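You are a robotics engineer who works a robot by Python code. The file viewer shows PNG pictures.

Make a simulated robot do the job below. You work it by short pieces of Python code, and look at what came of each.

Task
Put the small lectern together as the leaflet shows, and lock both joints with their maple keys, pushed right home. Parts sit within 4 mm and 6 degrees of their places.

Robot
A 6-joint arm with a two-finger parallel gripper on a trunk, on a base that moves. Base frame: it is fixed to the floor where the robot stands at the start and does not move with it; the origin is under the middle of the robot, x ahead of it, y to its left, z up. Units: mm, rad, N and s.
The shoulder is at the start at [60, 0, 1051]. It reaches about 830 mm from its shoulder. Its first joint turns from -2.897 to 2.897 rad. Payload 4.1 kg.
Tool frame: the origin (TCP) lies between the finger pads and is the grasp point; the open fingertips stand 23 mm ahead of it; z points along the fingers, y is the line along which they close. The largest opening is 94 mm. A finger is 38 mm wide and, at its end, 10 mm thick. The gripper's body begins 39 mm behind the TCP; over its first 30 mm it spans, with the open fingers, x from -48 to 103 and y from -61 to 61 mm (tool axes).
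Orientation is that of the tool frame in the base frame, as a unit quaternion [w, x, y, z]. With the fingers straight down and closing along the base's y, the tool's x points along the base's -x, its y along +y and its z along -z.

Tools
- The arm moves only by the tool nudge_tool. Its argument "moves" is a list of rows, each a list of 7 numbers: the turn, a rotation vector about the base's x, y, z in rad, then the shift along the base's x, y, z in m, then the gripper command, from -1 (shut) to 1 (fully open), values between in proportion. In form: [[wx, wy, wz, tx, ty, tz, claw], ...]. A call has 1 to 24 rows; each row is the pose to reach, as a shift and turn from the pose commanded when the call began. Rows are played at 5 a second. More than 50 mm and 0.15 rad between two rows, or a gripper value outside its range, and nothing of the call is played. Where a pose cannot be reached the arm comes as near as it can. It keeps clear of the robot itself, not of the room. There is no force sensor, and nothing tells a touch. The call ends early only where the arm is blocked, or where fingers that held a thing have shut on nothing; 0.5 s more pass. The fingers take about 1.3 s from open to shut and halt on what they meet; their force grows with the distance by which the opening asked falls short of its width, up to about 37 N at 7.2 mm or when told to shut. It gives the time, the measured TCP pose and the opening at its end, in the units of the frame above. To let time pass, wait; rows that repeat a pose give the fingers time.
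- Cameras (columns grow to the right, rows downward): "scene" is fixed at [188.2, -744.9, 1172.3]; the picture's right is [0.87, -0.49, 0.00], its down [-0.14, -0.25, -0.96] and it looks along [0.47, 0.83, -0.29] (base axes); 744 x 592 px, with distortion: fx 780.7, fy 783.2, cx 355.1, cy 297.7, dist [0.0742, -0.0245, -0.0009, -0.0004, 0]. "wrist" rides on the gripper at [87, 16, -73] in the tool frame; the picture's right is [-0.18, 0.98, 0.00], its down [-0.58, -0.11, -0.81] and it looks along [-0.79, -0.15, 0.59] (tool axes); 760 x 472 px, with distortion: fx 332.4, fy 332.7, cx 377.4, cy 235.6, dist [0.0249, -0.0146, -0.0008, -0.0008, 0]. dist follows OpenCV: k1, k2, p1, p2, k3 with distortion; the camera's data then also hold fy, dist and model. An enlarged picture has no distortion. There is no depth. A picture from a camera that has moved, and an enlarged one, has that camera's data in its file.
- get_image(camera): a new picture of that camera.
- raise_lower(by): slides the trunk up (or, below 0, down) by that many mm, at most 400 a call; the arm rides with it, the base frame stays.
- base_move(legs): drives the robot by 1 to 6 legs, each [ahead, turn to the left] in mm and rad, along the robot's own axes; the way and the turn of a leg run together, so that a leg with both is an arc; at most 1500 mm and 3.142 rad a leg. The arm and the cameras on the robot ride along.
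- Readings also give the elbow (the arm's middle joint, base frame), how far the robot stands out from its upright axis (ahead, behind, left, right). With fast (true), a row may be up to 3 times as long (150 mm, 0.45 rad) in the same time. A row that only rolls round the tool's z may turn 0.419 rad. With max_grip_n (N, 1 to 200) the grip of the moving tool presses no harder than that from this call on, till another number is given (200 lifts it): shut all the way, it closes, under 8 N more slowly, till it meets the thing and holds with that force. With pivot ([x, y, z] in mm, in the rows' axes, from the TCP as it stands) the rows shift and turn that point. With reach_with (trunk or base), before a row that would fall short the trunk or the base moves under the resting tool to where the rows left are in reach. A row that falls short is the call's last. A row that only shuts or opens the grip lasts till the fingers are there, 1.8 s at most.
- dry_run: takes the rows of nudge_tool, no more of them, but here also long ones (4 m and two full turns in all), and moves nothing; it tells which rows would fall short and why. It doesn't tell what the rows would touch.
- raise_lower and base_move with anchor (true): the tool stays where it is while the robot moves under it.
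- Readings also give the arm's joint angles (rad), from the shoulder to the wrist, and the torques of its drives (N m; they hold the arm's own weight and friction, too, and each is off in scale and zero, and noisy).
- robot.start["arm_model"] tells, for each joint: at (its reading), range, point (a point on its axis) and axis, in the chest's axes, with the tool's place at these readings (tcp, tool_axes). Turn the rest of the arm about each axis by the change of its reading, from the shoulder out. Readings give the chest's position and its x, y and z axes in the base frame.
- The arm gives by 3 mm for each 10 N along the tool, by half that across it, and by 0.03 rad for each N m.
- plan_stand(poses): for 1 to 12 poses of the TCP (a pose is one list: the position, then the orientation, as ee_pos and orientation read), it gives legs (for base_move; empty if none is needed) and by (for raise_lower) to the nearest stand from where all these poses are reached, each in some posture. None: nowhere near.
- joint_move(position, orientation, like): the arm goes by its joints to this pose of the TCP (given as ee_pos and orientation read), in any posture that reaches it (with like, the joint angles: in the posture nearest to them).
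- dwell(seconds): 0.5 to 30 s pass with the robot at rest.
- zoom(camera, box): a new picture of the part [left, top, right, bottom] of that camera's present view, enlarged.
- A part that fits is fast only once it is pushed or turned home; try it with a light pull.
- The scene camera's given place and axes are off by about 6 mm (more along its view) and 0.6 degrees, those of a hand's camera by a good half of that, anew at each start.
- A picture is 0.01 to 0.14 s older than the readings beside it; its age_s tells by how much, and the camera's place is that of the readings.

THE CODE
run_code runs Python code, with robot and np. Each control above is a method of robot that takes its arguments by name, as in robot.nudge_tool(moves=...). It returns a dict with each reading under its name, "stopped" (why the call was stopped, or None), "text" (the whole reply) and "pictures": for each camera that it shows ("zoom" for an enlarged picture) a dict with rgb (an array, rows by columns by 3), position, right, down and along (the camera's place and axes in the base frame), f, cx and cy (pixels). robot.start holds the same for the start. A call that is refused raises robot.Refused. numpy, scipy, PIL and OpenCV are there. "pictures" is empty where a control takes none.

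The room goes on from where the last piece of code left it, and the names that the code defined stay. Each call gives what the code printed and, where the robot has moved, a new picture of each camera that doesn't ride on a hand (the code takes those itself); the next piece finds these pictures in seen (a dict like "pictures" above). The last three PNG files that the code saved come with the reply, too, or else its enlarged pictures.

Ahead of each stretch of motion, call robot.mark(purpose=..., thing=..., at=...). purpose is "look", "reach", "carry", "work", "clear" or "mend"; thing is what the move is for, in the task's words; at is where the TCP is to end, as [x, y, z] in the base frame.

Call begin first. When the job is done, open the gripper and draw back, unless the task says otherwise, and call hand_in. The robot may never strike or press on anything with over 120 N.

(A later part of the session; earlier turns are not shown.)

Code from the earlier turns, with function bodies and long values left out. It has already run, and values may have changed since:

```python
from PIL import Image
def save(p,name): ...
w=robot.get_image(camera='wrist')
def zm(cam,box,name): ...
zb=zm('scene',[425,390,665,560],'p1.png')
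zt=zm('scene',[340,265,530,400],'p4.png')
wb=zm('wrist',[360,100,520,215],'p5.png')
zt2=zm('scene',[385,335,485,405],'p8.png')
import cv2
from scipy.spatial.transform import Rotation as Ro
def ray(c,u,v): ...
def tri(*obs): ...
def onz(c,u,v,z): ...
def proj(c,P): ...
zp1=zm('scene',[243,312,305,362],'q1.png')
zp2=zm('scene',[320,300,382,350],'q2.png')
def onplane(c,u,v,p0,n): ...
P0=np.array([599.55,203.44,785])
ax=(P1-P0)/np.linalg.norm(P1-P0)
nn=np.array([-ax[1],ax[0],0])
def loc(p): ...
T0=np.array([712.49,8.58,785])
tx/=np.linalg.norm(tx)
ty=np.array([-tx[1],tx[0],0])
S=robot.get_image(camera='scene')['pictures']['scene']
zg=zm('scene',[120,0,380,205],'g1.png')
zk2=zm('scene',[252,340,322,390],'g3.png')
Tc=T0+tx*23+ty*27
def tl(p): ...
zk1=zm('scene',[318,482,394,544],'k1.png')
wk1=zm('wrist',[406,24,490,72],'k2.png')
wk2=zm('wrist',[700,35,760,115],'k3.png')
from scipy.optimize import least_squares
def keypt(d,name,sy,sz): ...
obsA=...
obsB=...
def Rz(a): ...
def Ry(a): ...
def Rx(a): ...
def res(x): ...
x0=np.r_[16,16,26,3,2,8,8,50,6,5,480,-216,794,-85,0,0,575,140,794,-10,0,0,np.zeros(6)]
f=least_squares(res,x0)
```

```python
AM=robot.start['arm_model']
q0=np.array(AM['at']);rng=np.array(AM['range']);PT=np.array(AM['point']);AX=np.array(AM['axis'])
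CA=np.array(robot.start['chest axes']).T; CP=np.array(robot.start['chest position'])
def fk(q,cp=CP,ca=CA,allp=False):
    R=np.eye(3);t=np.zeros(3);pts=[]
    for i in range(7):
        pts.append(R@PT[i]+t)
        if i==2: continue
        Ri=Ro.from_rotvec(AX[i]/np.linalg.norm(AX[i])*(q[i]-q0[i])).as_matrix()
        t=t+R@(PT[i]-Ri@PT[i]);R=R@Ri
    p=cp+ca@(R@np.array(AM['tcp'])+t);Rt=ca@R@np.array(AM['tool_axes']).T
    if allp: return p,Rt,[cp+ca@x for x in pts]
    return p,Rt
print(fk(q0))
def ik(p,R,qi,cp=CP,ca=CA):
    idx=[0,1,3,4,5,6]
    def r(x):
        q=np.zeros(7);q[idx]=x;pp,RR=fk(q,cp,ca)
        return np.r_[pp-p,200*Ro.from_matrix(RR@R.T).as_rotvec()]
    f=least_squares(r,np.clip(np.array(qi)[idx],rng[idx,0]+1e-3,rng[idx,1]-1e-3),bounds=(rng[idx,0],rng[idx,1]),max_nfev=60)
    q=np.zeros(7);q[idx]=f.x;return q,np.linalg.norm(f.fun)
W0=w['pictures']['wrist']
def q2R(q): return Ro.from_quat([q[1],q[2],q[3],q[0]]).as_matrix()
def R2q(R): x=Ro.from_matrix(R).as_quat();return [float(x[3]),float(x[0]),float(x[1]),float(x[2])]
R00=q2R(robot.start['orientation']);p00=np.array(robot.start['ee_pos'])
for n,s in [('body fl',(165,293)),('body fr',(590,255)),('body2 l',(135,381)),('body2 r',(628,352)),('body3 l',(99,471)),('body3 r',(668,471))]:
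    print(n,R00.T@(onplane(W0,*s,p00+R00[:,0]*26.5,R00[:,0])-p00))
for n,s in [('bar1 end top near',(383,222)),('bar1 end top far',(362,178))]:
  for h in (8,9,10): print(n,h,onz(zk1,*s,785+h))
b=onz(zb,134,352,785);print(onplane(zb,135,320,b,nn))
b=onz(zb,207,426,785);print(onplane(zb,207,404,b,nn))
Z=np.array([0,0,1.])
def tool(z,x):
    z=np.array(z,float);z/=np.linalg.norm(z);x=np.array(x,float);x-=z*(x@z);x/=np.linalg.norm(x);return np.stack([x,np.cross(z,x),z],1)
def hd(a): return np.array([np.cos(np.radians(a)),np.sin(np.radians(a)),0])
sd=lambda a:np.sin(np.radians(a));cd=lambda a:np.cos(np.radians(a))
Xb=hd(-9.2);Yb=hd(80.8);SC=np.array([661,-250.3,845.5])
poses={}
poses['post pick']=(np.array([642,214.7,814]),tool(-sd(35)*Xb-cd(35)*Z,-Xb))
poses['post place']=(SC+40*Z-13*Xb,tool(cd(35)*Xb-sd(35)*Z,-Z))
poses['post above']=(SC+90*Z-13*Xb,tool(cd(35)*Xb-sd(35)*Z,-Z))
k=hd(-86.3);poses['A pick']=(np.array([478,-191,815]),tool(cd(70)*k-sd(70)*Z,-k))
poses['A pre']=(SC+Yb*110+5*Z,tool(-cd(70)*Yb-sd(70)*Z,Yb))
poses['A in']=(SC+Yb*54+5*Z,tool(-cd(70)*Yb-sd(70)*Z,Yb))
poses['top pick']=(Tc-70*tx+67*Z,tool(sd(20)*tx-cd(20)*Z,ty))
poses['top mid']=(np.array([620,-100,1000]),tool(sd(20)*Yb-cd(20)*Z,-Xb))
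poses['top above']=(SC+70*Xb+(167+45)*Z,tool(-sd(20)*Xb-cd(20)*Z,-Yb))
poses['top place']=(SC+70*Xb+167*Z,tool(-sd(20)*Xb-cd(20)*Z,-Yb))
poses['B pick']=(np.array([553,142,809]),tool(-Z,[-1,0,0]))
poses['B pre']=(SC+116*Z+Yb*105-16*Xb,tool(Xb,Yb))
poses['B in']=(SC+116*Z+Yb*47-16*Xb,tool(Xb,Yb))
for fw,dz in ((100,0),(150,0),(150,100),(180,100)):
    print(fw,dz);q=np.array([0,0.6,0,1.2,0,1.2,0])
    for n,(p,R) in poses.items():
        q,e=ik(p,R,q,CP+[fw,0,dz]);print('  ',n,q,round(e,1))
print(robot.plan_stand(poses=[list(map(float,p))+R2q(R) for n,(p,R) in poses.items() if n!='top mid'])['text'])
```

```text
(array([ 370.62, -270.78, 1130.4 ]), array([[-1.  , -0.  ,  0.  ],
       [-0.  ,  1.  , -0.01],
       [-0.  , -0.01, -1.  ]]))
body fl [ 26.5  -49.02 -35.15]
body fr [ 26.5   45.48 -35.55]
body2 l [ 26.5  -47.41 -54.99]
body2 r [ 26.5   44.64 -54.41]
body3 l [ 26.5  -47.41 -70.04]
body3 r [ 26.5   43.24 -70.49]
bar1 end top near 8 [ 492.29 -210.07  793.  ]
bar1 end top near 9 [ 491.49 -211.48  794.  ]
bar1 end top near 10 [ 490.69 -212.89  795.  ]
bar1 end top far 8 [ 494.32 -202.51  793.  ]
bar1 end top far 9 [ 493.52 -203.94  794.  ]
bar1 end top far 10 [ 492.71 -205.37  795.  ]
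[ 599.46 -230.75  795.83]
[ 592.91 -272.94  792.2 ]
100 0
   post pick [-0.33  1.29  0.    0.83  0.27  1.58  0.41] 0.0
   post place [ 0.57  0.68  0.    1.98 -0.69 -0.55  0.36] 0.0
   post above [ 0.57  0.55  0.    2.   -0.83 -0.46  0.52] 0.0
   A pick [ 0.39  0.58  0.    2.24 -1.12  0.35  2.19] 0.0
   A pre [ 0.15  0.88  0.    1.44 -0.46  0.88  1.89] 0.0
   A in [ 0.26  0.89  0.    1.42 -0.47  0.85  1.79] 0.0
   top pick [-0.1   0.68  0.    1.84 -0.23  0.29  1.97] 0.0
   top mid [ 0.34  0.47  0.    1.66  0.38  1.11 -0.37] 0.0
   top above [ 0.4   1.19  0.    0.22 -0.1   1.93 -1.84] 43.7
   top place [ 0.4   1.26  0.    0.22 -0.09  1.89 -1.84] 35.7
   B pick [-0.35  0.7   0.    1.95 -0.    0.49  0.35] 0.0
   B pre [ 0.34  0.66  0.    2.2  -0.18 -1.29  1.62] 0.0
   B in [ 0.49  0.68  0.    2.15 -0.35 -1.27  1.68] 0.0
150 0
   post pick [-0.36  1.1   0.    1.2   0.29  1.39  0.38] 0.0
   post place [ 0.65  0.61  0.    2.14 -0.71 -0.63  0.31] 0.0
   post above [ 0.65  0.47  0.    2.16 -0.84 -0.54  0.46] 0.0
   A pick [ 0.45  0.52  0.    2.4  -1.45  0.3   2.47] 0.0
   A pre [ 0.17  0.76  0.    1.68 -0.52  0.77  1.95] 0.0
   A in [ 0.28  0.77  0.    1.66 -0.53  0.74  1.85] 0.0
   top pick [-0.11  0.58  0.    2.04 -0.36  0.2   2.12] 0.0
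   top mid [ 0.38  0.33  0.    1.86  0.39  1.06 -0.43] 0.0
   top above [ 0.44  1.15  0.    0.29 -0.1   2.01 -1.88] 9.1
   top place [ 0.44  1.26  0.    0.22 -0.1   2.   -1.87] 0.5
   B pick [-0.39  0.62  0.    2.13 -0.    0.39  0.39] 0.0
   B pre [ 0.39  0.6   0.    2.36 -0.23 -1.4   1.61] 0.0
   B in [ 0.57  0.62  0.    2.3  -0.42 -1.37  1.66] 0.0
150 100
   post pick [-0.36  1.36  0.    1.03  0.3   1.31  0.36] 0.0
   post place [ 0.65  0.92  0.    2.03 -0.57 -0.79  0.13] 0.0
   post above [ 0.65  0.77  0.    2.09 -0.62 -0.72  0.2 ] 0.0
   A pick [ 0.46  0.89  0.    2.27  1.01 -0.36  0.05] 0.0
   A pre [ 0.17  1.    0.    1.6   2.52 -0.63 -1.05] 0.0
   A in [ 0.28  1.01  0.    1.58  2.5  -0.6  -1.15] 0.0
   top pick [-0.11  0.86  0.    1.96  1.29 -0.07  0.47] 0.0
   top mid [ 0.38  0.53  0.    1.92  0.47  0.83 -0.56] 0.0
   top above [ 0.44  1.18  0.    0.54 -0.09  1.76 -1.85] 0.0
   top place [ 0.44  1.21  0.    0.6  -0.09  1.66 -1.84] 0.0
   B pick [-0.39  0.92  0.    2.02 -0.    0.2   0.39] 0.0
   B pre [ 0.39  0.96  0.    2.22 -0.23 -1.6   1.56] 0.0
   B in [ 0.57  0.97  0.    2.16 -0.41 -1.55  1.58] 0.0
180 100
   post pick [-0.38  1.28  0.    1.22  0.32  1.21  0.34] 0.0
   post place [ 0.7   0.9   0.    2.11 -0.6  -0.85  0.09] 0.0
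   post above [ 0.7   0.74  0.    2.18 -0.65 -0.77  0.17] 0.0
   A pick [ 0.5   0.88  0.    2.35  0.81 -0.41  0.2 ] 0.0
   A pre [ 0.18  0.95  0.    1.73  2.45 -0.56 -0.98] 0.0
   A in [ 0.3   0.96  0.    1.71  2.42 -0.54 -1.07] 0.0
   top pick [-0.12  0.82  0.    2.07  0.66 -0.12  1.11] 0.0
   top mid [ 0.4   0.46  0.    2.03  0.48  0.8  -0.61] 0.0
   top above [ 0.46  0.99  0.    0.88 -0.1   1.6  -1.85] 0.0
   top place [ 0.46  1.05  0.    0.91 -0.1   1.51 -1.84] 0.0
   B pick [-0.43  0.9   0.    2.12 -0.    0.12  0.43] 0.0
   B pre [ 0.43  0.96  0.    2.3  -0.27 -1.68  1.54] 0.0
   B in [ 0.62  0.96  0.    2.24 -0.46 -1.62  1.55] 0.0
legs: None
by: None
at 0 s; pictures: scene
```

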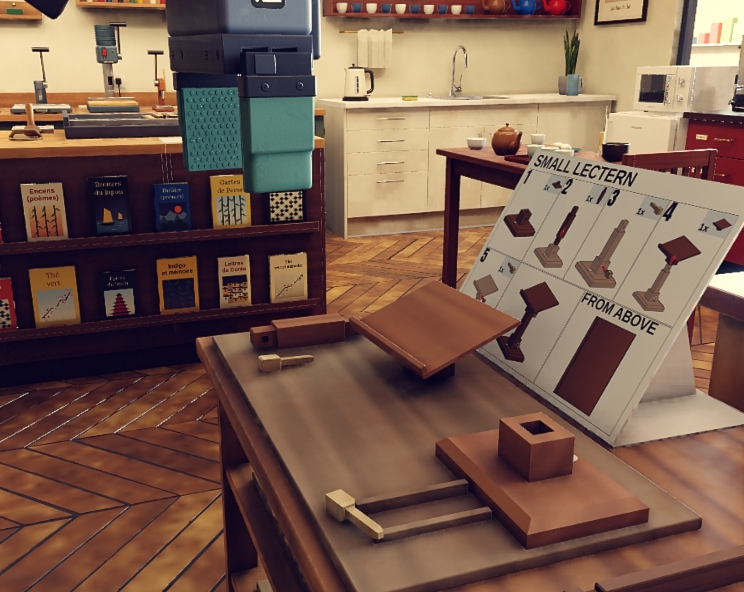

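```python
def PS(names):
    r=robot.plan_stand(poses=[list(map(float,poses[n][0]))+R2q(poses[n][1]) for n in names]);print(names,r['text'].replace('\n',' | '))
for n in poses: PS([n])
PS(['post pick','post place','post above','A pick','A pre','A in'])
PS(['top pick','top above','top place'])
```

```text
['post pick'] legs: [[0.0, 0.785], [318.2, 0.0], [0.0, -0.785]] | by: 0.0
['post place'] legs: [] | by: 0.0
['post above'] legs: [] | by: 0.0
['A pick'] legs: [] | by: 0.0
['A pre'] legs: [[150.0, 0.0]] | by: 0.0
['A in'] legs: [[150.0, 0.0]] | by: 0.0
['top pick'] legs: [[75.0, 0.0]] | by: 0.0
['top mid'] legs: [[75.0, 0.0]] | by: 0.0
['top above'] legs: [[0.0, -0.983], [270.4, 0.0], [0.0, 0.983]] | by: 100.0
['top place'] legs: [[0.0, -0.983], [270.4, 0.0], [0.0, 0.983]] | by: 100.0
['B pick'] legs: [] | by: 0.0
['B pre'] legs: [] | by: 0.0
['B in'] legs: [] | by: 0.0
['post pick', 'post place', 'post above', 'A pick', 'A pre', 'A in'] legs: [[0.0, 0.464], [167.7, 0.0], [0.0, -0.464]] | by: 0.0
['top pick', 'top above', 'top place'] legs: [[0.0, -0.983], [270.4, 0.0], [0.0, 0.983]] | by: 100.0
at 0 s; pictures: scene
```

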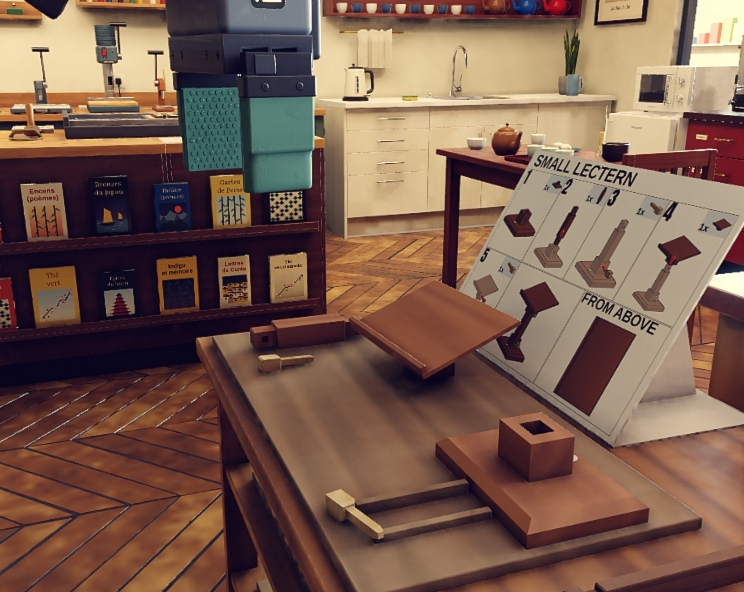

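```python
LOG=[]
def show(r):
    global last
    last=r;LOG.append({k:v for k,v in r.items() if k!='pictures'});print(r['text'])
robot.mark(purpose='reach',thing='post',at=[637,215,820])
r=robot.base_move(legs=[[180,0]]);show(r)
W1=robot.get_image(camera='wrist')['pictures']['wrist'];save(W1,'w1.png')
print({k:v for k,v in W1.items() if k!='rgb'})
```

```text
t: 1.9
ee_pos: [551.4, -285.6, 1127.8]
orientation: [0.001, -0.002, 1.0, 0.001]
grip_width: 94.0
joint angles: [0.745, 0.166, 0.0, 1.655, 0.002, 1.321, -0.745]
joint torques: [-1.3, -15.21, -0.04, -6.87, -0.14, -0.03, 0.09]
elbow: [305.5, -60.2, 1353.0]
trunk travel left (down, up): [-481.0, 109.0]
robot x, y, heading: [178.5, -0.6, -0.001]
stands out: [423.0, 255.0, 272.0, 348.0]
chest position: [179.7, -0.1, 1050.3]
chest axes: [[1.0, 0.0026, 0.0001], [-0.0026, 1.0, 0.0001], [-0.0001, -0.0001, 1.0]]
{'position': array([ 463.6, -270.1, 1199.6]), 'right': array([0.18, 0.98, 0.  ]), 'down': array([ 0.58, -0.11,  0.81]), 'along': array([ 0.79, -0.15, -0.59]), 'f': 332.4, 'cx': 377.4, 'cy': 235.6, 'fy': 332.7, 'dist': array([ 0.02, -0.01, -0.  , -0.  ,  0.  ]), 'model': 'radial', 'age_s': 0.071}
at 2 s; pictures: scene, w1.png
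```

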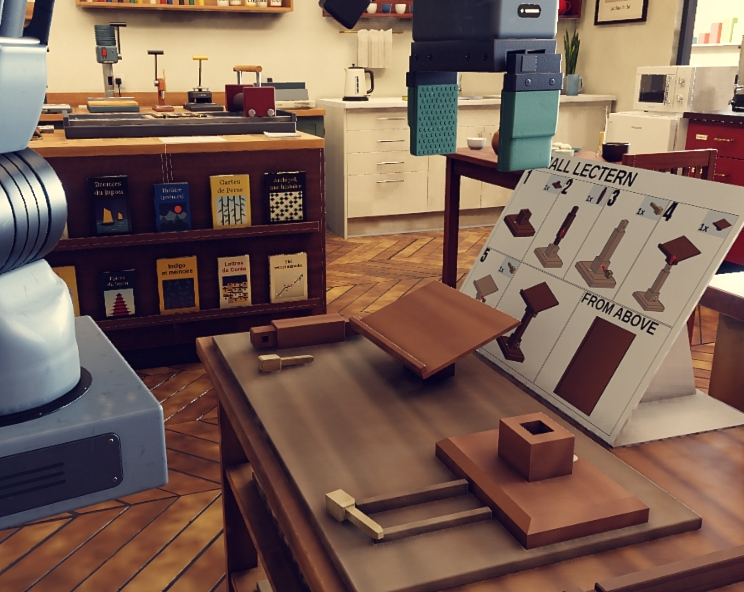

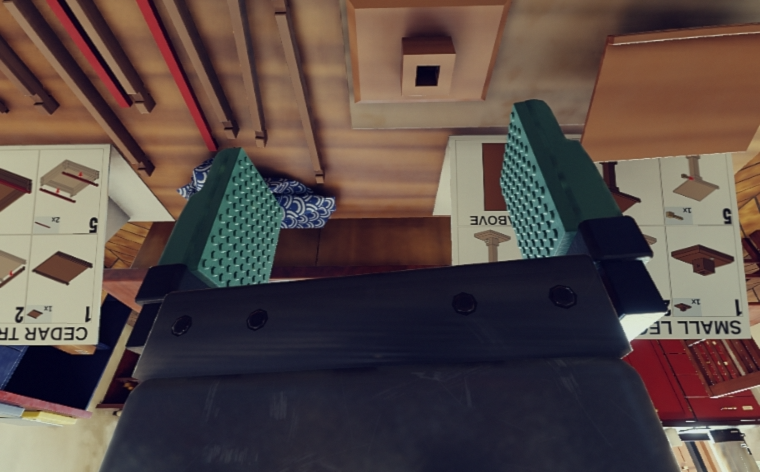

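```python
wb1=zm('wrist',[345,0,525,112],'a1.png')
wt1=zm('wrist',[570,15,760,175],'a2.png')
zg1=zm('scene',[310,0,570,190],'a3.png')
print(fk(np.array(last['joint angles']),np.array(last['chest position']),np.array(last['chest axes']).T))
np.set_printoptions(precision=4)
print(W0['right'],W0['down'],W0['along']);print(W1['right'],W1['down'],W1['along'])
np.set_printoptions(precision=2)
```

```text
(array([ 550.96, -267.55, 1129.28]), array([[-1.  , -0.  ,  0.  ],
       [-0.  ,  1.  , -0.01],
       [-0.  , -0.01, -1.  ]]))
[0.1829 0.9832 0.0004] [ 0.5801 -0.1083  0.8073] [ 0.7937 -0.1474 -0.5901]
[0.1814 0.9834 0.0009] [ 0.5803 -0.1078  0.8072] [ 0.794  -0.1459 -0.5902]
at 2 s; pictures: a1.png, a2.png, a3.png
```

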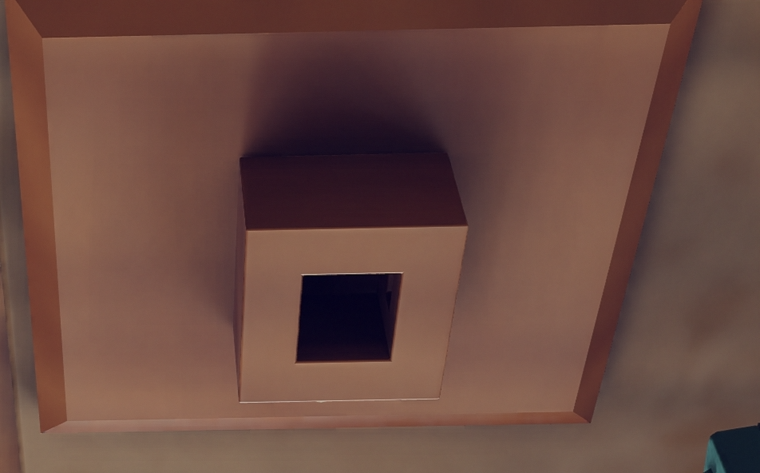

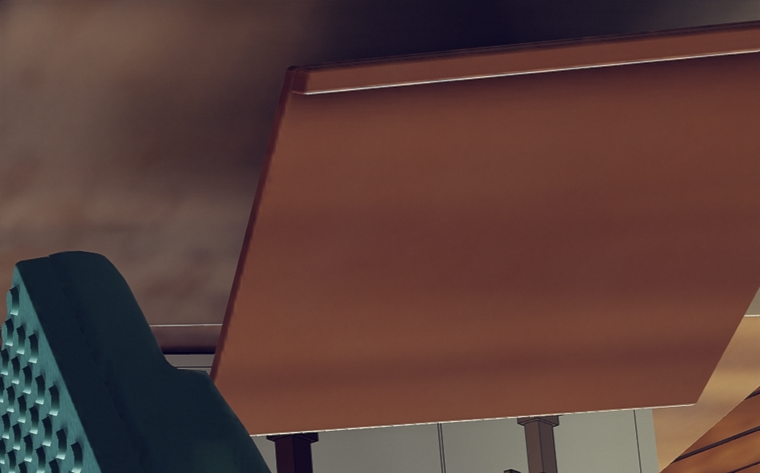

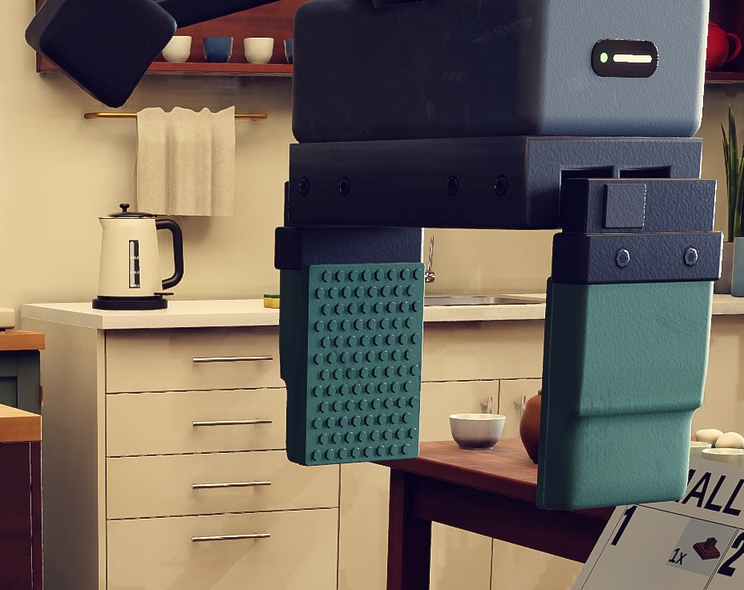

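```python
PT[:,1]-=16.6; AM['tcp']=[371.3,-252.1-16.6,82.4]
from scipy.spatial.transform import Slerp
from scipy.ndimage import gaussian_filter1d
cmd={'p':np.array(last['ee_pos']),'R':tool(-Z,[-1,0,0]),'g':1.0}
def claw(wd): return float(np.clip(wd/47-1,-1,1))
def plan(wps,vmax=45,wmax=0.135,blend=0.0,ease=True,minrows=2):
    """wps: list of (p,R,g). Smooth path from cmd through wps, as poses per row."""
    ps=[cmd['p']]+[np.array(w[0],float) for w in wps];Rs=[cmd['R']]+[w[1] for w in wps];gs=[cmd['g']]+[w[2] for w in wps]
    L=[0]
    for i in range(1,len(ps)):
        L.append(L[-1]+max(np.linalg.norm(ps[i]-ps[i-1])/vmax,Ro.from_matrix(Rs[i]@Rs[i-1].T).magnitude()/wmax,1e-3))
    L=np.array(L);sl=Slerp(L,Ro.from_matrix(np.array(Rs)));ps=np.array(ps)
    n=minrows
    while True:
        v=np.ones(n)
        if ease and n>=3:
            v[0]=0.5;v[-1]=0.35
            if n>=5: v[-2]=0.75
        if v.sum()>=L[-1]: break
        n+=1
    s=np.minimum(np.cumsum(v)/v.sum()*L[-1],L[-1])
    P=lambda t:np.array([np.interp(t,L,ps[:,k]) for k in range(3)])
    out=[]
    for t in s:
        b=min(blend,t,L[-1]-t)
        p=P(np.linspace(t-b,t+b,21)).mean(1)
        out.append((p,sl(t).as_matrix(),float(np.interp(t,L,gs))))
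    return out
def rows(path): return [[*map(float,Ro.from_matrix(R@cmd['R'].T).as_rotvec()),*map(float,(p-cmd['p'])/1000),g] for p,R,g in path]
def run(path,**kw):
    r=robot.nudge_tool(moves=rows(path),**kw);show(r)
    cmd['p'],cmd['R'],cmd['g']=path[-1]
    print('stopped',r['stopped'],'| err',np.array(r['ee_pos'])-cmd['p'],np.degrees(Ro.from_matrix(q2R(r['orientation'])@cmd['R'].T).as_rotvec()))
    return r
def chest(): return np.array(last['chest position']),np.array(last['chest axes']).T
def sim(path,q=None,dz=0):
    q=np.array(last['joint angles']) if q is None else q;cp,ca=chest()
    for p,R,g in path:
        q,e=ik(p,R,q,cp+[0,0,dz],ca);pts=fk(q,cp+[0,0,dz],ca,True)[2];print(p.round(0),q,round(e,1),'elbow',pts[3].round(0),'wrist',pts[5].round(0))
    return q
AL=38
Rpp=tool(-sd(AL)*ax-cd(AL)*Z,-ax); ppp=P0+18*nn+35*ax+35.5*Z
path=plan([(ppp+[-15,-50,170],Slerp([0,1],Ro.from_matrix([cmd['R'],Rpp]))(0.9).as_matrix(),claw(62)),(ppp+70*Z,Rpp,claw(62))],blend=2)
sim(path);print(robot.dry_run(moves=rows(path))['text'])
```

```text
[ 555. -265. 1122.] [ 0.7   0.16  0.    1.69 -0.    1.33 -0.69] 0.0 elbow [ 304.  -50. 1352.] wrist [ 559. -265. 1298.]
[ 561. -224. 1109.] [ 0.6   0.13  0.    1.76 -0.03  1.33 -0.57] 0.0 elbow [ 302.  -38. 1354.] wrist [ 575. -225. 1285.]
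[ 567. -183. 1097.] [ 0.5   0.11  0.    1.82 -0.04  1.34 -0.45] 0.0 elbow [ 302.  -29. 1355.] wrist [ 591. -185. 1272.]
[ 574. -142. 1084.] [ 0.39  0.12  0.    1.85 -0.04  1.36 -0.33] 0.0 elbow [ 307.  -22. 1354.] wrist [ 607. -145. 1258.]
[ 580. -101. 1072.] [ 0.28  0.14  0.    1.87 -0.03  1.38 -0.21] 0.0 elbow [ 315.  -17. 1353.] wrist [ 623. -106. 1243.]
[ 587.  -60. 1059.] [ 0.17  0.17  0.    1.88 -0.    1.4  -0.1 ] 0.0 elbow [ 327.  -10. 1350.] wrist [ 638.  -66. 1228.]
[ 593.  -19. 1047.] [0.07 0.22 0.   1.86 0.03 1.42 0.  ] 0.0 elbow [ 343.   -3. 1345.] wrist [ 654.  -26. 1213.]
[ 600.   22. 1034.] [-0.02  0.28  0.    1.82  0.08  1.44  0.09] 0.0 elbow [ 361.    8. 1338.] wrist [ 669.   13. 1197.]
[ 606.   63. 1022.] [-0.11  0.36  0.    1.77  0.12  1.46  0.18] 0.0 elbow [ 381.   20. 1328.] wrist [ 684.   52. 1180.]
[ 612.  103. 1008.] [-0.19  0.44  0.    1.71  0.18  1.49  0.25] 0.0 elbow [ 402.   36. 1315.] wrist [ 699.   90. 1162.]
[619. 138. 988.] [-0.25  0.53  0.    1.63  0.23  1.51  0.31] 0.0 elbow [ 423.   51. 1298.] wrist [ 713.  124. 1137.]
[625. 168. 963.] [-0.3   0.63  0.    1.56  0.27  1.51  0.35] 0.0 elbow [ 444.   67. 1277.] wrist [ 725.  152. 1108.]
[631. 194. 933.] [-0.34  0.74  0.    1.49  0.3   1.49  0.38] 0.0 elbow [ 462.   83. 1253.] wrist [ 734.  178. 1075.]
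[635. 209. 904.] [-0.36  0.83  0.    1.43  0.32  1.47  0.39] 0.0 elbow [ 477.   93. 1232.] wrist [ 741.  192. 1044.]
[637. 216. 890.] [-0.37  0.87  0.    1.4   0.33  1.47  0.39] 0.0 elbow [ 483.   98. 1221.] wrist [ 744.  198. 1030.]
every row is in reach
at 2 s; pictures: scene
```

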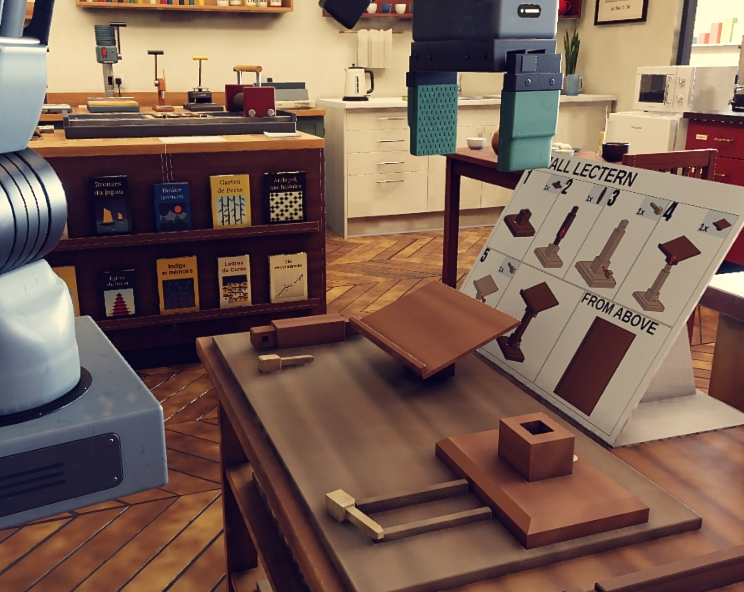

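```python
wg1=zm('wrist',[150,135,330,345],'b1.png')
wg2=zm('wrist',[440,90,640,320],'b2.png')
wl=zm('wrist',[640,145,750,235],'b3.png')
Image.fromarray(wl['rgb'][::-1,::-1]).save('b3.png')
```

```text
at 2 s; pictures: b1.png, b2.png, b3.png
```

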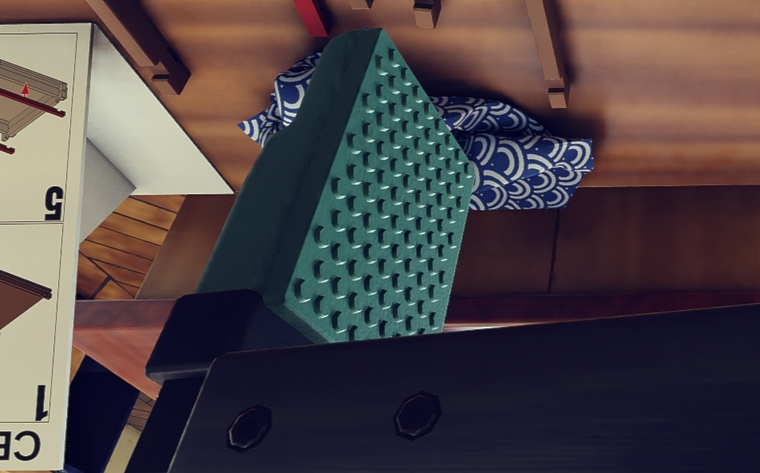

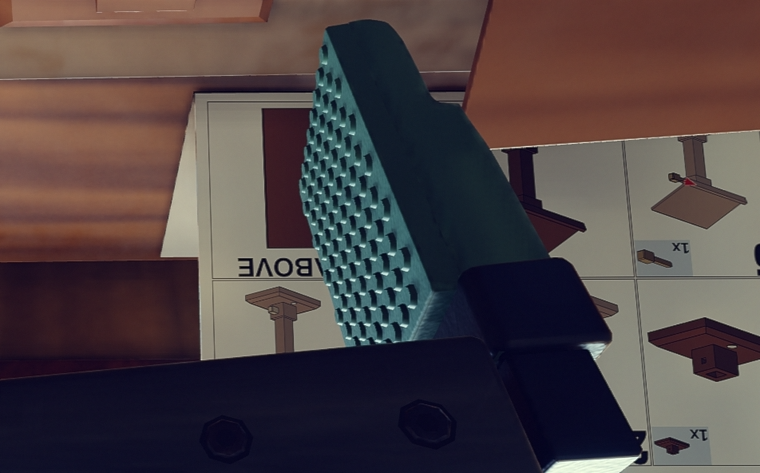

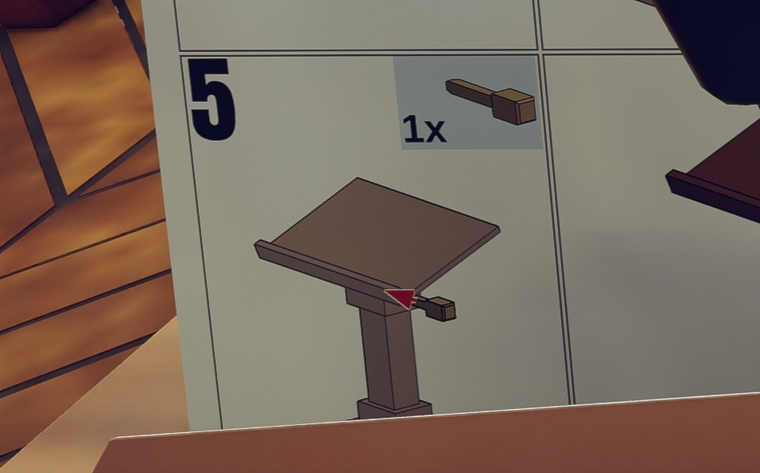

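```python
robot.mark(purpose='reach',thing='post',at=[float(x) for x in ppp])
r=run(path)
W2=robot.get_image(camera='wrist')['pictures']['wrist'];save(W2,'w2.png')
def mount(W,r): 
    R=q2R(r['orientation']);return R.T@(W['position']-np.array(r['ee_pos'])),R.T@np.stack([W['right'],W['down'],W['along']],1)
print(mount(W2,r)[0])
zg2=zm('scene',[230,170,430,390],'c2.png')
```

```text
t: 5.3
ee_pos: [636.3, 215.8, 888.7]
orientation: [-0.326, 0.076, 0.942, 0.026]
grip_width: 62.0
joint angles: [-0.372, 0.88, 0.0, 1.407, 0.323, 1.456, 0.398]
joint torques: [-0.57, -23.8, 0.3, -4.78, 0.17, 0.61, 0.09]
elbow: [485.4, 96.6, 1223.0]
joints allow a turn about the tool's z of: [2.618, -3.316]
trunk travel left (down, up): [-481.0, 109.0]
robot x, y, heading: [178.3, -0.6, -0.002]
stands out: [622.0, 255.0, 272.0, 268.0]
chest position: [179.7, 0.1, 1050.3]
chest axes: [[1.0, 0.0026, 0.0], [-0.0026, 1.0, -0.0001], [0.0, 0.0001, 1.0]]
stopped None | err [-0.71  0.28 -1.8 ] [-0.    0.18  0.13]
[ 86.97  16.02 -72.96]
at 5 s; pictures: scene, w2.png, c2.png
```

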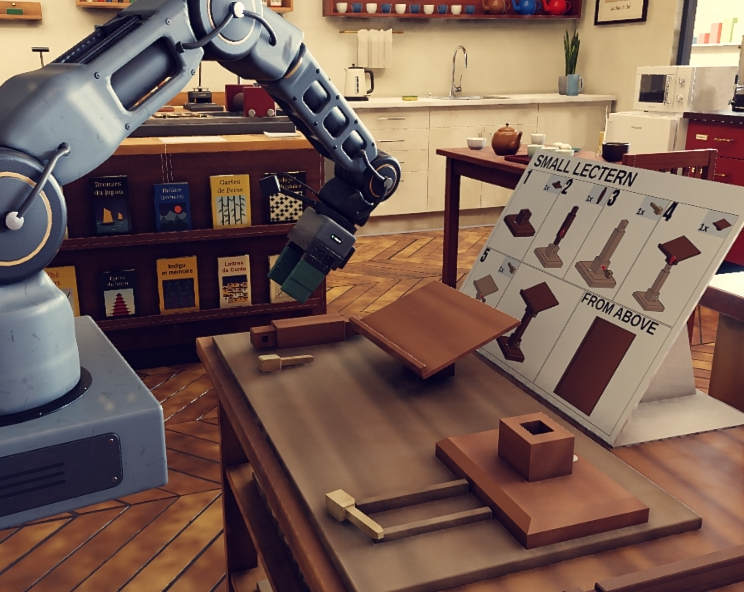

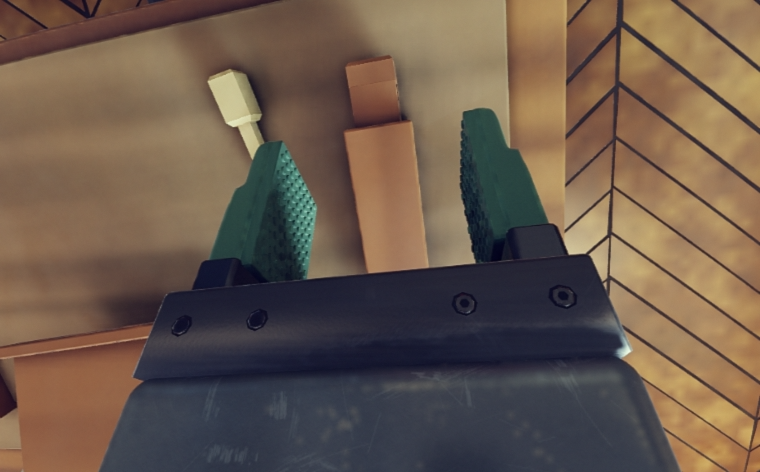

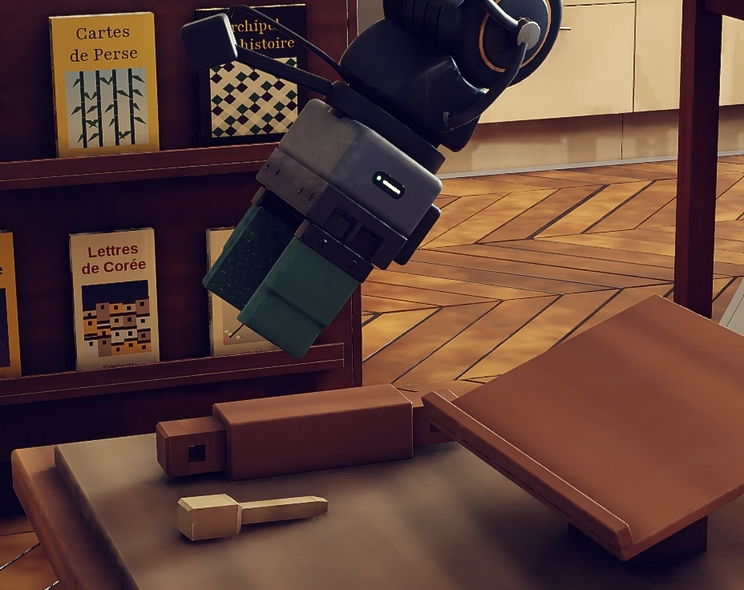

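```python
wp2=zm('wrist',[320,45,440,145],'c1.png')
wk3=zm('wrist',[185,60,295,160],'c2.png')
zg3=zm('scene',[260,205,370,305],'c3.png')
print(robot.get_image(camera='wrist')['text']); print(w['text'])
```

```text
taken
taken
at 5 s; pictures: c1.png, c2.png, c3.png
```

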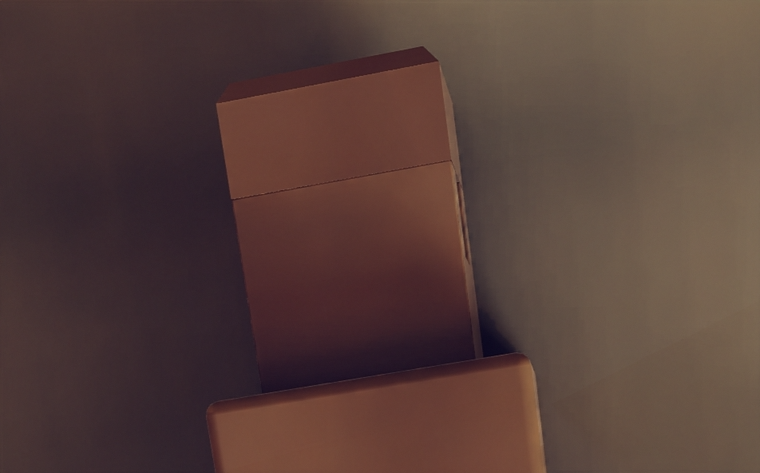

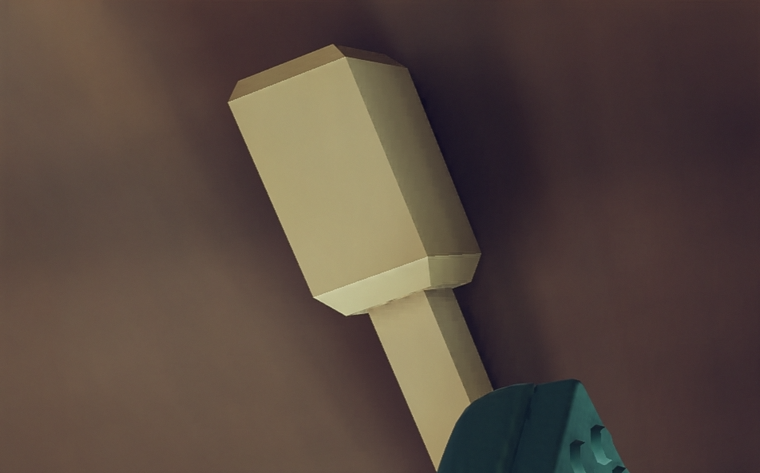

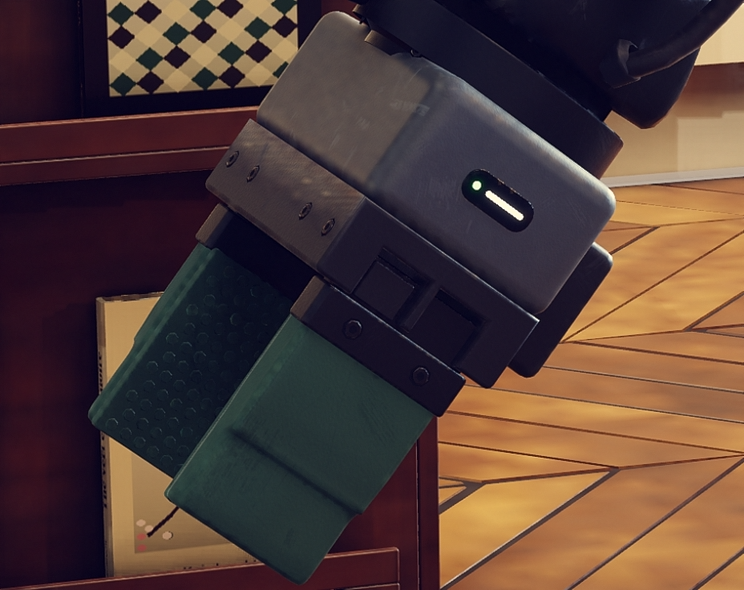

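```python
Mt=np.array([87.,16,-73]);MR=mount(W2,r)[1];U,_,Vt=np.linalg.svd(MR);MR=U@Vt
def camR(c):
    U,_,Vt=np.linalg.svd(np.stack([c['right'],c['down'],c['along']],1));return U@Vt
def tcp_from_cam(c):
    R=camR(c)@MR.T;return np.array(c['position'])-R@Mt,R
PAR={};OBS=[];STOP={};CON=[]
def par(n,x0,sig): PAR[n]={'x':np.array(x0,float),'x0':np.array(x0,float),'s':np.array(sig,float)*np.ones(len(x0))}
def RV(v): return cv2.Rodrigues(np.radians(np.array(v,float)))[0]
def stop(n,c,sp=0.5,sr=0.15): STOP[n]=tcp_from_cam(c);par('e'+n,np.zeros(6),[sp]*3+[sr]*3)
def Ttool(X,n):
    p,R=STOP[n];e=X['e'+n];return p+e[:3],RV(e[3:])@R
SR=camR(S);SP=np.array(S['position'])
def camfix(X,c,view):
    c2={k:v for k,v in c.items()}
    if view=='S': p=SP+X['sc'][:3];R=RV(X['sc'][3:])@SR
    else:
        tp,tR=Ttool(X,view);p=tp+tR@(Mt+X['wm'][:3]);R=tR@RV(X['wm'][3:])@MR
    c2.update(position=p,right=R[:,0],down=R[:,1],along=R[:,2]);return c2
def obs(tag,c,view,frame,items,sig=1.2): OBS.append((tag,c,view,frame,items,sig))
def XX(): return {k:v['x'] for k,v in PAR.items()}
def resobs(X,o):
    tag,c,view,frame,items,sig=o;p,R=frame(X)
    P=np.array([f(X) if callable(f) else f for f,u,v in items],float)@R.T+p
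    return ((proj(camfix(X,c,view),P)-np.array([(u,v) for f,u,v in items]))/sig).ravel()
def solve(names=None,verbose=True):
    names=list(PAR) if names is None else names
    def un(x):
        X=XX();i=0
        for n in names: m=len(X[n]);X[n]=x[i:i+m];i+=m
        return X
    def rs(x):
        X=un(x);return np.concatenate([resobs(X,o) for o in OBS]+[(X[n]-PAR[n]['x0'])/PAR[n]['s'] for n in names]+[np.atleast_1d(c(X)) for c in CON])
    f=least_squares(rs,np.concatenate([PAR[n]['x'] for n in names]),loss='soft_l1',f_scale=2.5,x_scale='jac',max_nfev=25)
    sdv=np.sqrt(np.diag(np.linalg.inv(f.jac.T@f.jac)));X=un(f.x);Sg=un(sdv)
    for n in names: PAR[n]['x']=X[n].copy();PAR[n]['sd']=Sg[n].copy()
    if verbose:
        for n in names: print(n,X[n],'+-',Sg[n])
        print({o[0]:round(float(np.sqrt(np.mean(resobs(X,o)**2))*o[5]),1) for o in OBS})
par('sc',np.zeros(6),[7]*3+[.6]*3);par('wm',np.zeros(6),[3.5]*3+[.35]*3)
stop('0',W0,0.8,0.2);stop('1',wb1);stop('2',W2)
par('mat',[785],20);par('base',[661,-250,-9.2],20);par('bd',[60,23,27,11.6,12.6,22,60,85,14,8.5],[.5,.3,.3,.5,.5,.5,.3,.2,1,2])
Fbase=lambda X:(np.r_[X['base'][:2],X['mat']],Rz(X['base'][2]))
def B(n,sx,sy):
    def f(X):
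        H,a,b,ha,hb,h,A,Bb,h1,ch=X['bd']
        return {'t':(sx*a,sy*b,H),'h':(sx*ha,sy*hb,H),'sb':(sx*a,sy*b,h),'bb':(sx*A,sy*Bb,0),'bt':(sx*A,sy*Bb,h1),'bi':(sx*(A-ch),sy*(Bb-ch),h)}[n]
    return f
L_=[(B('t',-1,1),(233,124),(451,322)),(B('t',1,1),(364,101),(433,407)),(B('t',1,-1),(467,176),(290,409)),(B('t',-1,-1),(332,201),(299,324)),
 (B('h',-1,1),(293,137),(406,345)),(B('h',1,1),(359,125),(398,388)),(B('h',1,-1),(406,160),(331,389)),(B('h',-1,-1),(337,173),(336,346)),
 (B('sb',-1,-1),(325,319),(292,252)),(B('sb',-1,1),(228,239),(437,249)),(B('bb',-1,-1),(315,526),(133,133)),(B('bb',-1,1),(33,234),(611,124)),(B('bt',-1,-1),(318,480),(133,157)),(B('bt',-1,1),(34,197),(617,148)),(B('bt',1,-1),(693,394),(137,389)),(B('bi',-1,-1),(330,429),(159,192)),(B('bi',-1,1),(74,181),(590,184))]
obs('zb',zb,'S',Fbase,[(f,*a) for f,a,b in L_]);obs('wb',wb,'0',Fbase,[(f,*b) for f,a,b in L_])
obs('wb1',wb1,'1',Fbase,[(B('t',-1,-1),247,230),(B('t',-1,1),467,225),(B('t',1,1),439,398),(B('t',1,-1),240,402),(B('h',-1,-1),302,274),(B('h',-1,1),403,272),(B('h',1,1),392,360),(B('h',1,-1),296,362),(B('sb',-1,-1),240,157),(B('sb',-1,1),448,153),(B('bi',-1,-1),43,38),(B('bi',-1,1),669,23),(B('bi',1,1),574,411),(B('bi',1,-1),67,420),(B('bt',1,-1),41,432),(B('bt',1,1),591,422)])
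# post: frame at centre, X along the length, Y along the cross holes
par('post',[651.8,213,-9.3],20);par('pd',[16,18,11,12,80,82,10.5,9.5,70.5,61.5,4.5],[.3,.3,.3,.3,1,1,1,1,.5,.5,.3])
Fpost=lambda X:(np.r_[X['post'][:2],X['mat']+X['pd'][0]],Rz(X['post'][2]))
def PP(n,sx,sy,sz):
    def f(X):
        h,w_,th,tw,c,e,ew,eh,h1,h0,hh=X['pd']
        return {'b':(sx*49.6,sy*(w_-.4),sz*(h-.4)),'c':(sx*c,sy*tw,sz*th),'e':(sx*e,sy*ew,sz*eh),'seam':(sx*h1,sy*tw,sz*th),'h1':(sx*h1,sy*tw,sz*hh),'h0':(sx*h0,sy*tw,sz*hh),'root':(sx*50,sy*tw,sz*th)}[n]
    return f
obs('zp1',zp1,'S',Fpost,[(PP('b',-1,-1,-1),420,441),(PP('b',-1,-1,1),417,194),(PP('b',-1,1,1),337,103),(PP('root',-1,-1,1),395,217),(PP('root',-1,-1,-1),399,393),(PP('h1',-1,-1,1),229,289),(PP('h0',-1,-1,1),304,280),(PP('h0',-1,-1,-1),305,352),(PP('h1',-1,-1,-1),231,360),(PP('c',-1,-1,1),147,247),(PP('c',-1,-1,-1),151,424),(PP('c',-1,1,1),98,182),(PP('e',-1,-1,1),128,257),(PP('e',-1,1,1),85,200),(PP('seam',-1,1,1),179,174),(PP('seam',-1,-1,1),226,236)],2)
obs('zp2',zp2,'S',Fpost,[(PP('b',1,-1,-1),303,484),(PP('b',1,-1,1),301,241),(PP('b',1,1,1),205,155),(PP('h0',1,-1,-1),380,371)],2)
obs('wp2',wp2,'2',Fpost,[(PP('c',-1,-1,1),217,103),(PP('c',-1,1,1),438,61),(PP('e',-1,-1,1),226,85),(PP('e',-1,1,1),423,46),(PP('seam',-1,-1,1),231,199),(PP('seam',-1,1,1),451,161),(PP('b',-1,-1,1),209,404),(PP('b',-1,1,1),524,354)],2)
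par('kd',[16,16,28,3.3,2.1,8.1,8.1,47.5,6,5.5],[.1,.1,.5,1,1,.3,.3,1,1,1])
def KP(n,sy,sz): return lambda X:keypt(X['kd'],n,sy,sz)
def F6(n): return lambda X:(X[n][:3],Rz(X[n][3])@Ry(X[n][4])@Rx(X[n][5]))
par('kA',[479.9,-217.8,794.6,-86.3,-4.1,0],20);par('kB',[577,147,792,-1.3,4.9,0],20)
for nm,ob,cs in (('kA',obsA,((zk1,'S'),(wk1,'0'))),('kB',obsB,((zk2,'S'),(wk2,'0')))):
    for c_,vw in cs: obs(nm+vw,c_,vw,F6(nm),[(KP(n,sy,sz),u,v) for c,n,sy,sz,u,v in ob if c is c_],2)
obs('wk3',wk3,'2',F6('kB'),[(KP('hr',-1,1),228,102),(KP('hr',1,1),345,57),(KP('hr',1,-1),408,69),(KP('hf',-1,1),313,296),(KP('hf',1,1),428,257),(KP('hf',1,-1),481,254),(KP('hff',-1,1),346,316),(KP('hrr',-1,1),238,81),(KP('hrr',1,1),335,44)],2)
par('gd',[26.5,38,23,-45,9,61,-29.5],3)
def Ftool(n): return lambda X:Ttool(X,n)
def bolt(i): return lambda X:(X['gd'][0],[X['gd'][1],X['gd'][2],-X['gd'][2],-X['gd'][1]][i],X['gd'][3])
def fb(sx,wd,sy=-1): return lambda X:(sx*X['gd'][4],sy*(X['gd'][5]-47+wd/2),X['gd'][6])
obs('zg',zg,'S',Ftool('0'),[(bolt(0),151,161),(bolt(1),177,161),(bolt(2),247,160),(bolt(3),279,159),(fb(1,94),414,247),(fb(-1,94),514,245)])
obs('zg1',zg1,'S',Ftool('1'),[(bolt(0),304,186),(bolt(1),345,186),(bolt(2),452,185),(bolt(3),501,185),(fb(1,94),623,257),(fb(-1,94),691,256)])
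obs('zg1t',zg1,'S',Ftool('1'),[((18.5,47.5,23),306,465),((-18.5,47.5,23),418,457)],4)
obs('zg3',zg3,'S',Ftool('2'),[(bolt(0),232,159),(bolt(1),252,173),(bolt(2),305,211),(bolt(3),328,227),(fb(1,62),352,329),(fb(-1,62),421,376)],1.5)
obs('wg1',wg1,'1',Ftool('1'),[(bolt(3),248,428),(bolt(2),417,416)],2);obs('wg2',wg2,'1',Ftool('1'),[(bolt(1),227,440),(bolt(0),429,425)],2)
import time;t0=time.time();solve();print(time.time()-t0)
```

```text
sc [ 4.72  2.77  0.21  0.19  0.   -0.05] +- [1.09 0.94 0.97 0.03 0.07 0.08]
wm [ 1.39  0.12 -1.77  0.02 -0.41  0.12] +- [0.51 0.2  0.72 0.09 0.12 0.11]
e0 [ 0.04 -0.17 -0.06  0.02 -0.03 -0.01] +- [0.51 0.58 0.45 0.09 0.1  0.1 ]
e1 [ 0.    0.19  0.35 -0.02 -0.01 -0.01] +- [0.42 0.42 0.39 0.09 0.1  0.11]
e2 [-0.04 -0.12 -0.34  0.04 -0.03 -0.02] +- [0.48 0.47 0.44 0.13 0.11 0.1 ]
mat [790.71] +- [0.77]
base [ 661.8  -251.46   -9.44] +- [0.66 0.55 0.1 ]
bd [59.69 22.65 26.84 11.54 12.53 21.77 60.03 85.03 13.68  9.03] +- [0.22 0.1  0.1  0.12 0.11 0.24 0.13 0.12 0.27 0.13]
post [653.42 209.    -9.13] +- [0.68 0.6  0.17]
pd [15.92 17.87 10.99 11.98 80.06 81.96 10.72  9.5  70.41 61.54  4.44] +- [0.11 0.13 0.1  0.09 0.14 0.15 0.15 0.19 0.13 0.15 0.11]
kd [16.03 16.03 28.2   3.23  2.06  8.15  8.09 47.73  6.06  5.48] +- [0.07 0.08 0.14 0.12 0.12 0.13 0.14 0.16 0.13 0.13]
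kA [ 482.16 -219.21  800.27  -86.36   -3.89    0.01] +- [0.62 0.49 0.79 0.14 0.14 0.37]
kB [577.64 139.19 798.29  -1.19   4.91   0.03] +- [0.65 0.62 0.77 0.2  0.16 0.5 ]
gd [ 26.31  39.42  21.62 -47.85  10.06  62.79 -32.48] +- [0.39 0.2  0.15 0.7  0.13 0.68 0.7 ]
{'zb': 0.9, 'wb': 0.6, 'wb1': 0.5, 'zp1': 1.5, 'zp2': 0.9, 'wp2': 1.0, 'kAS': 0.6, 'kA0': 0.5, 'kBS': 1.2, 'kB0': 1.0, 'wk3': 0.6, 'zg': 0.2, 'zg1': 0.2, 'zg1t': 0.9, 'zg3': 0.4, 'wg1': 0.4, 'wg2': 0.6}
2.136622428894043
at 5 s; pictures: none, as the robot has not moved
```

```python
X=XX();pc,Rp=Fpost(X);ax=Rp[:,0]
Rpp=tool(-sd(AL)*ax-cd(AL)*Z,-ax); ppp=pc-15*ax+(19.5+1.0)*Z
robot.mark(purpose='reach',thing='post',at=[float(x) for x in ppp])
path=plan([(ppp,Rpp,claw(56))],vmax=25)
path+=[(ppp,Rpp,-1.0)]
r=run(path)
W3=robot.get_image(camera='wrist')['pictures']['wrist'];save(W3,'w3.png')
zg4=zm('scene',[235,250,385,370],'c2.png')
```

```text
t: 7.4
ee_pos: [639.1, 211.4, 827.1]
orientation: [-0.326, 0.076, 0.942, 0.026]
grip_width: 35.6
joint angles: [-0.361, 1.014, 0.0, 1.367, 0.323, 1.368, 0.361]
joint torques: [-1.39, -24.07, 0.42, -4.76, 0.18, 0.59, 0.09]
elbow: [505.0, 102.2, 1186.7]
joints allow a turn about the tool's z of: [2.618, -3.316]
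trunk travel left (down, up): [-481.0, 109.0]
robot x, y, heading: [178.4, -0.6, -0.002]
stands out: [624.0, 255.0, 272.0, 268.0]
chest position: [179.6, 0.1, 1050.3]
chest axes: [[1.0, 0.0025, 0.0], [-0.0025, 1.0, -0.0001], [0.0, 0.0001, 1.0]]
stopped None | err [ 0.49  0.01 -0.03] [-0.    0.18 -0.08]
at 7 s; pictures: scene, w3.png, c2.png
```

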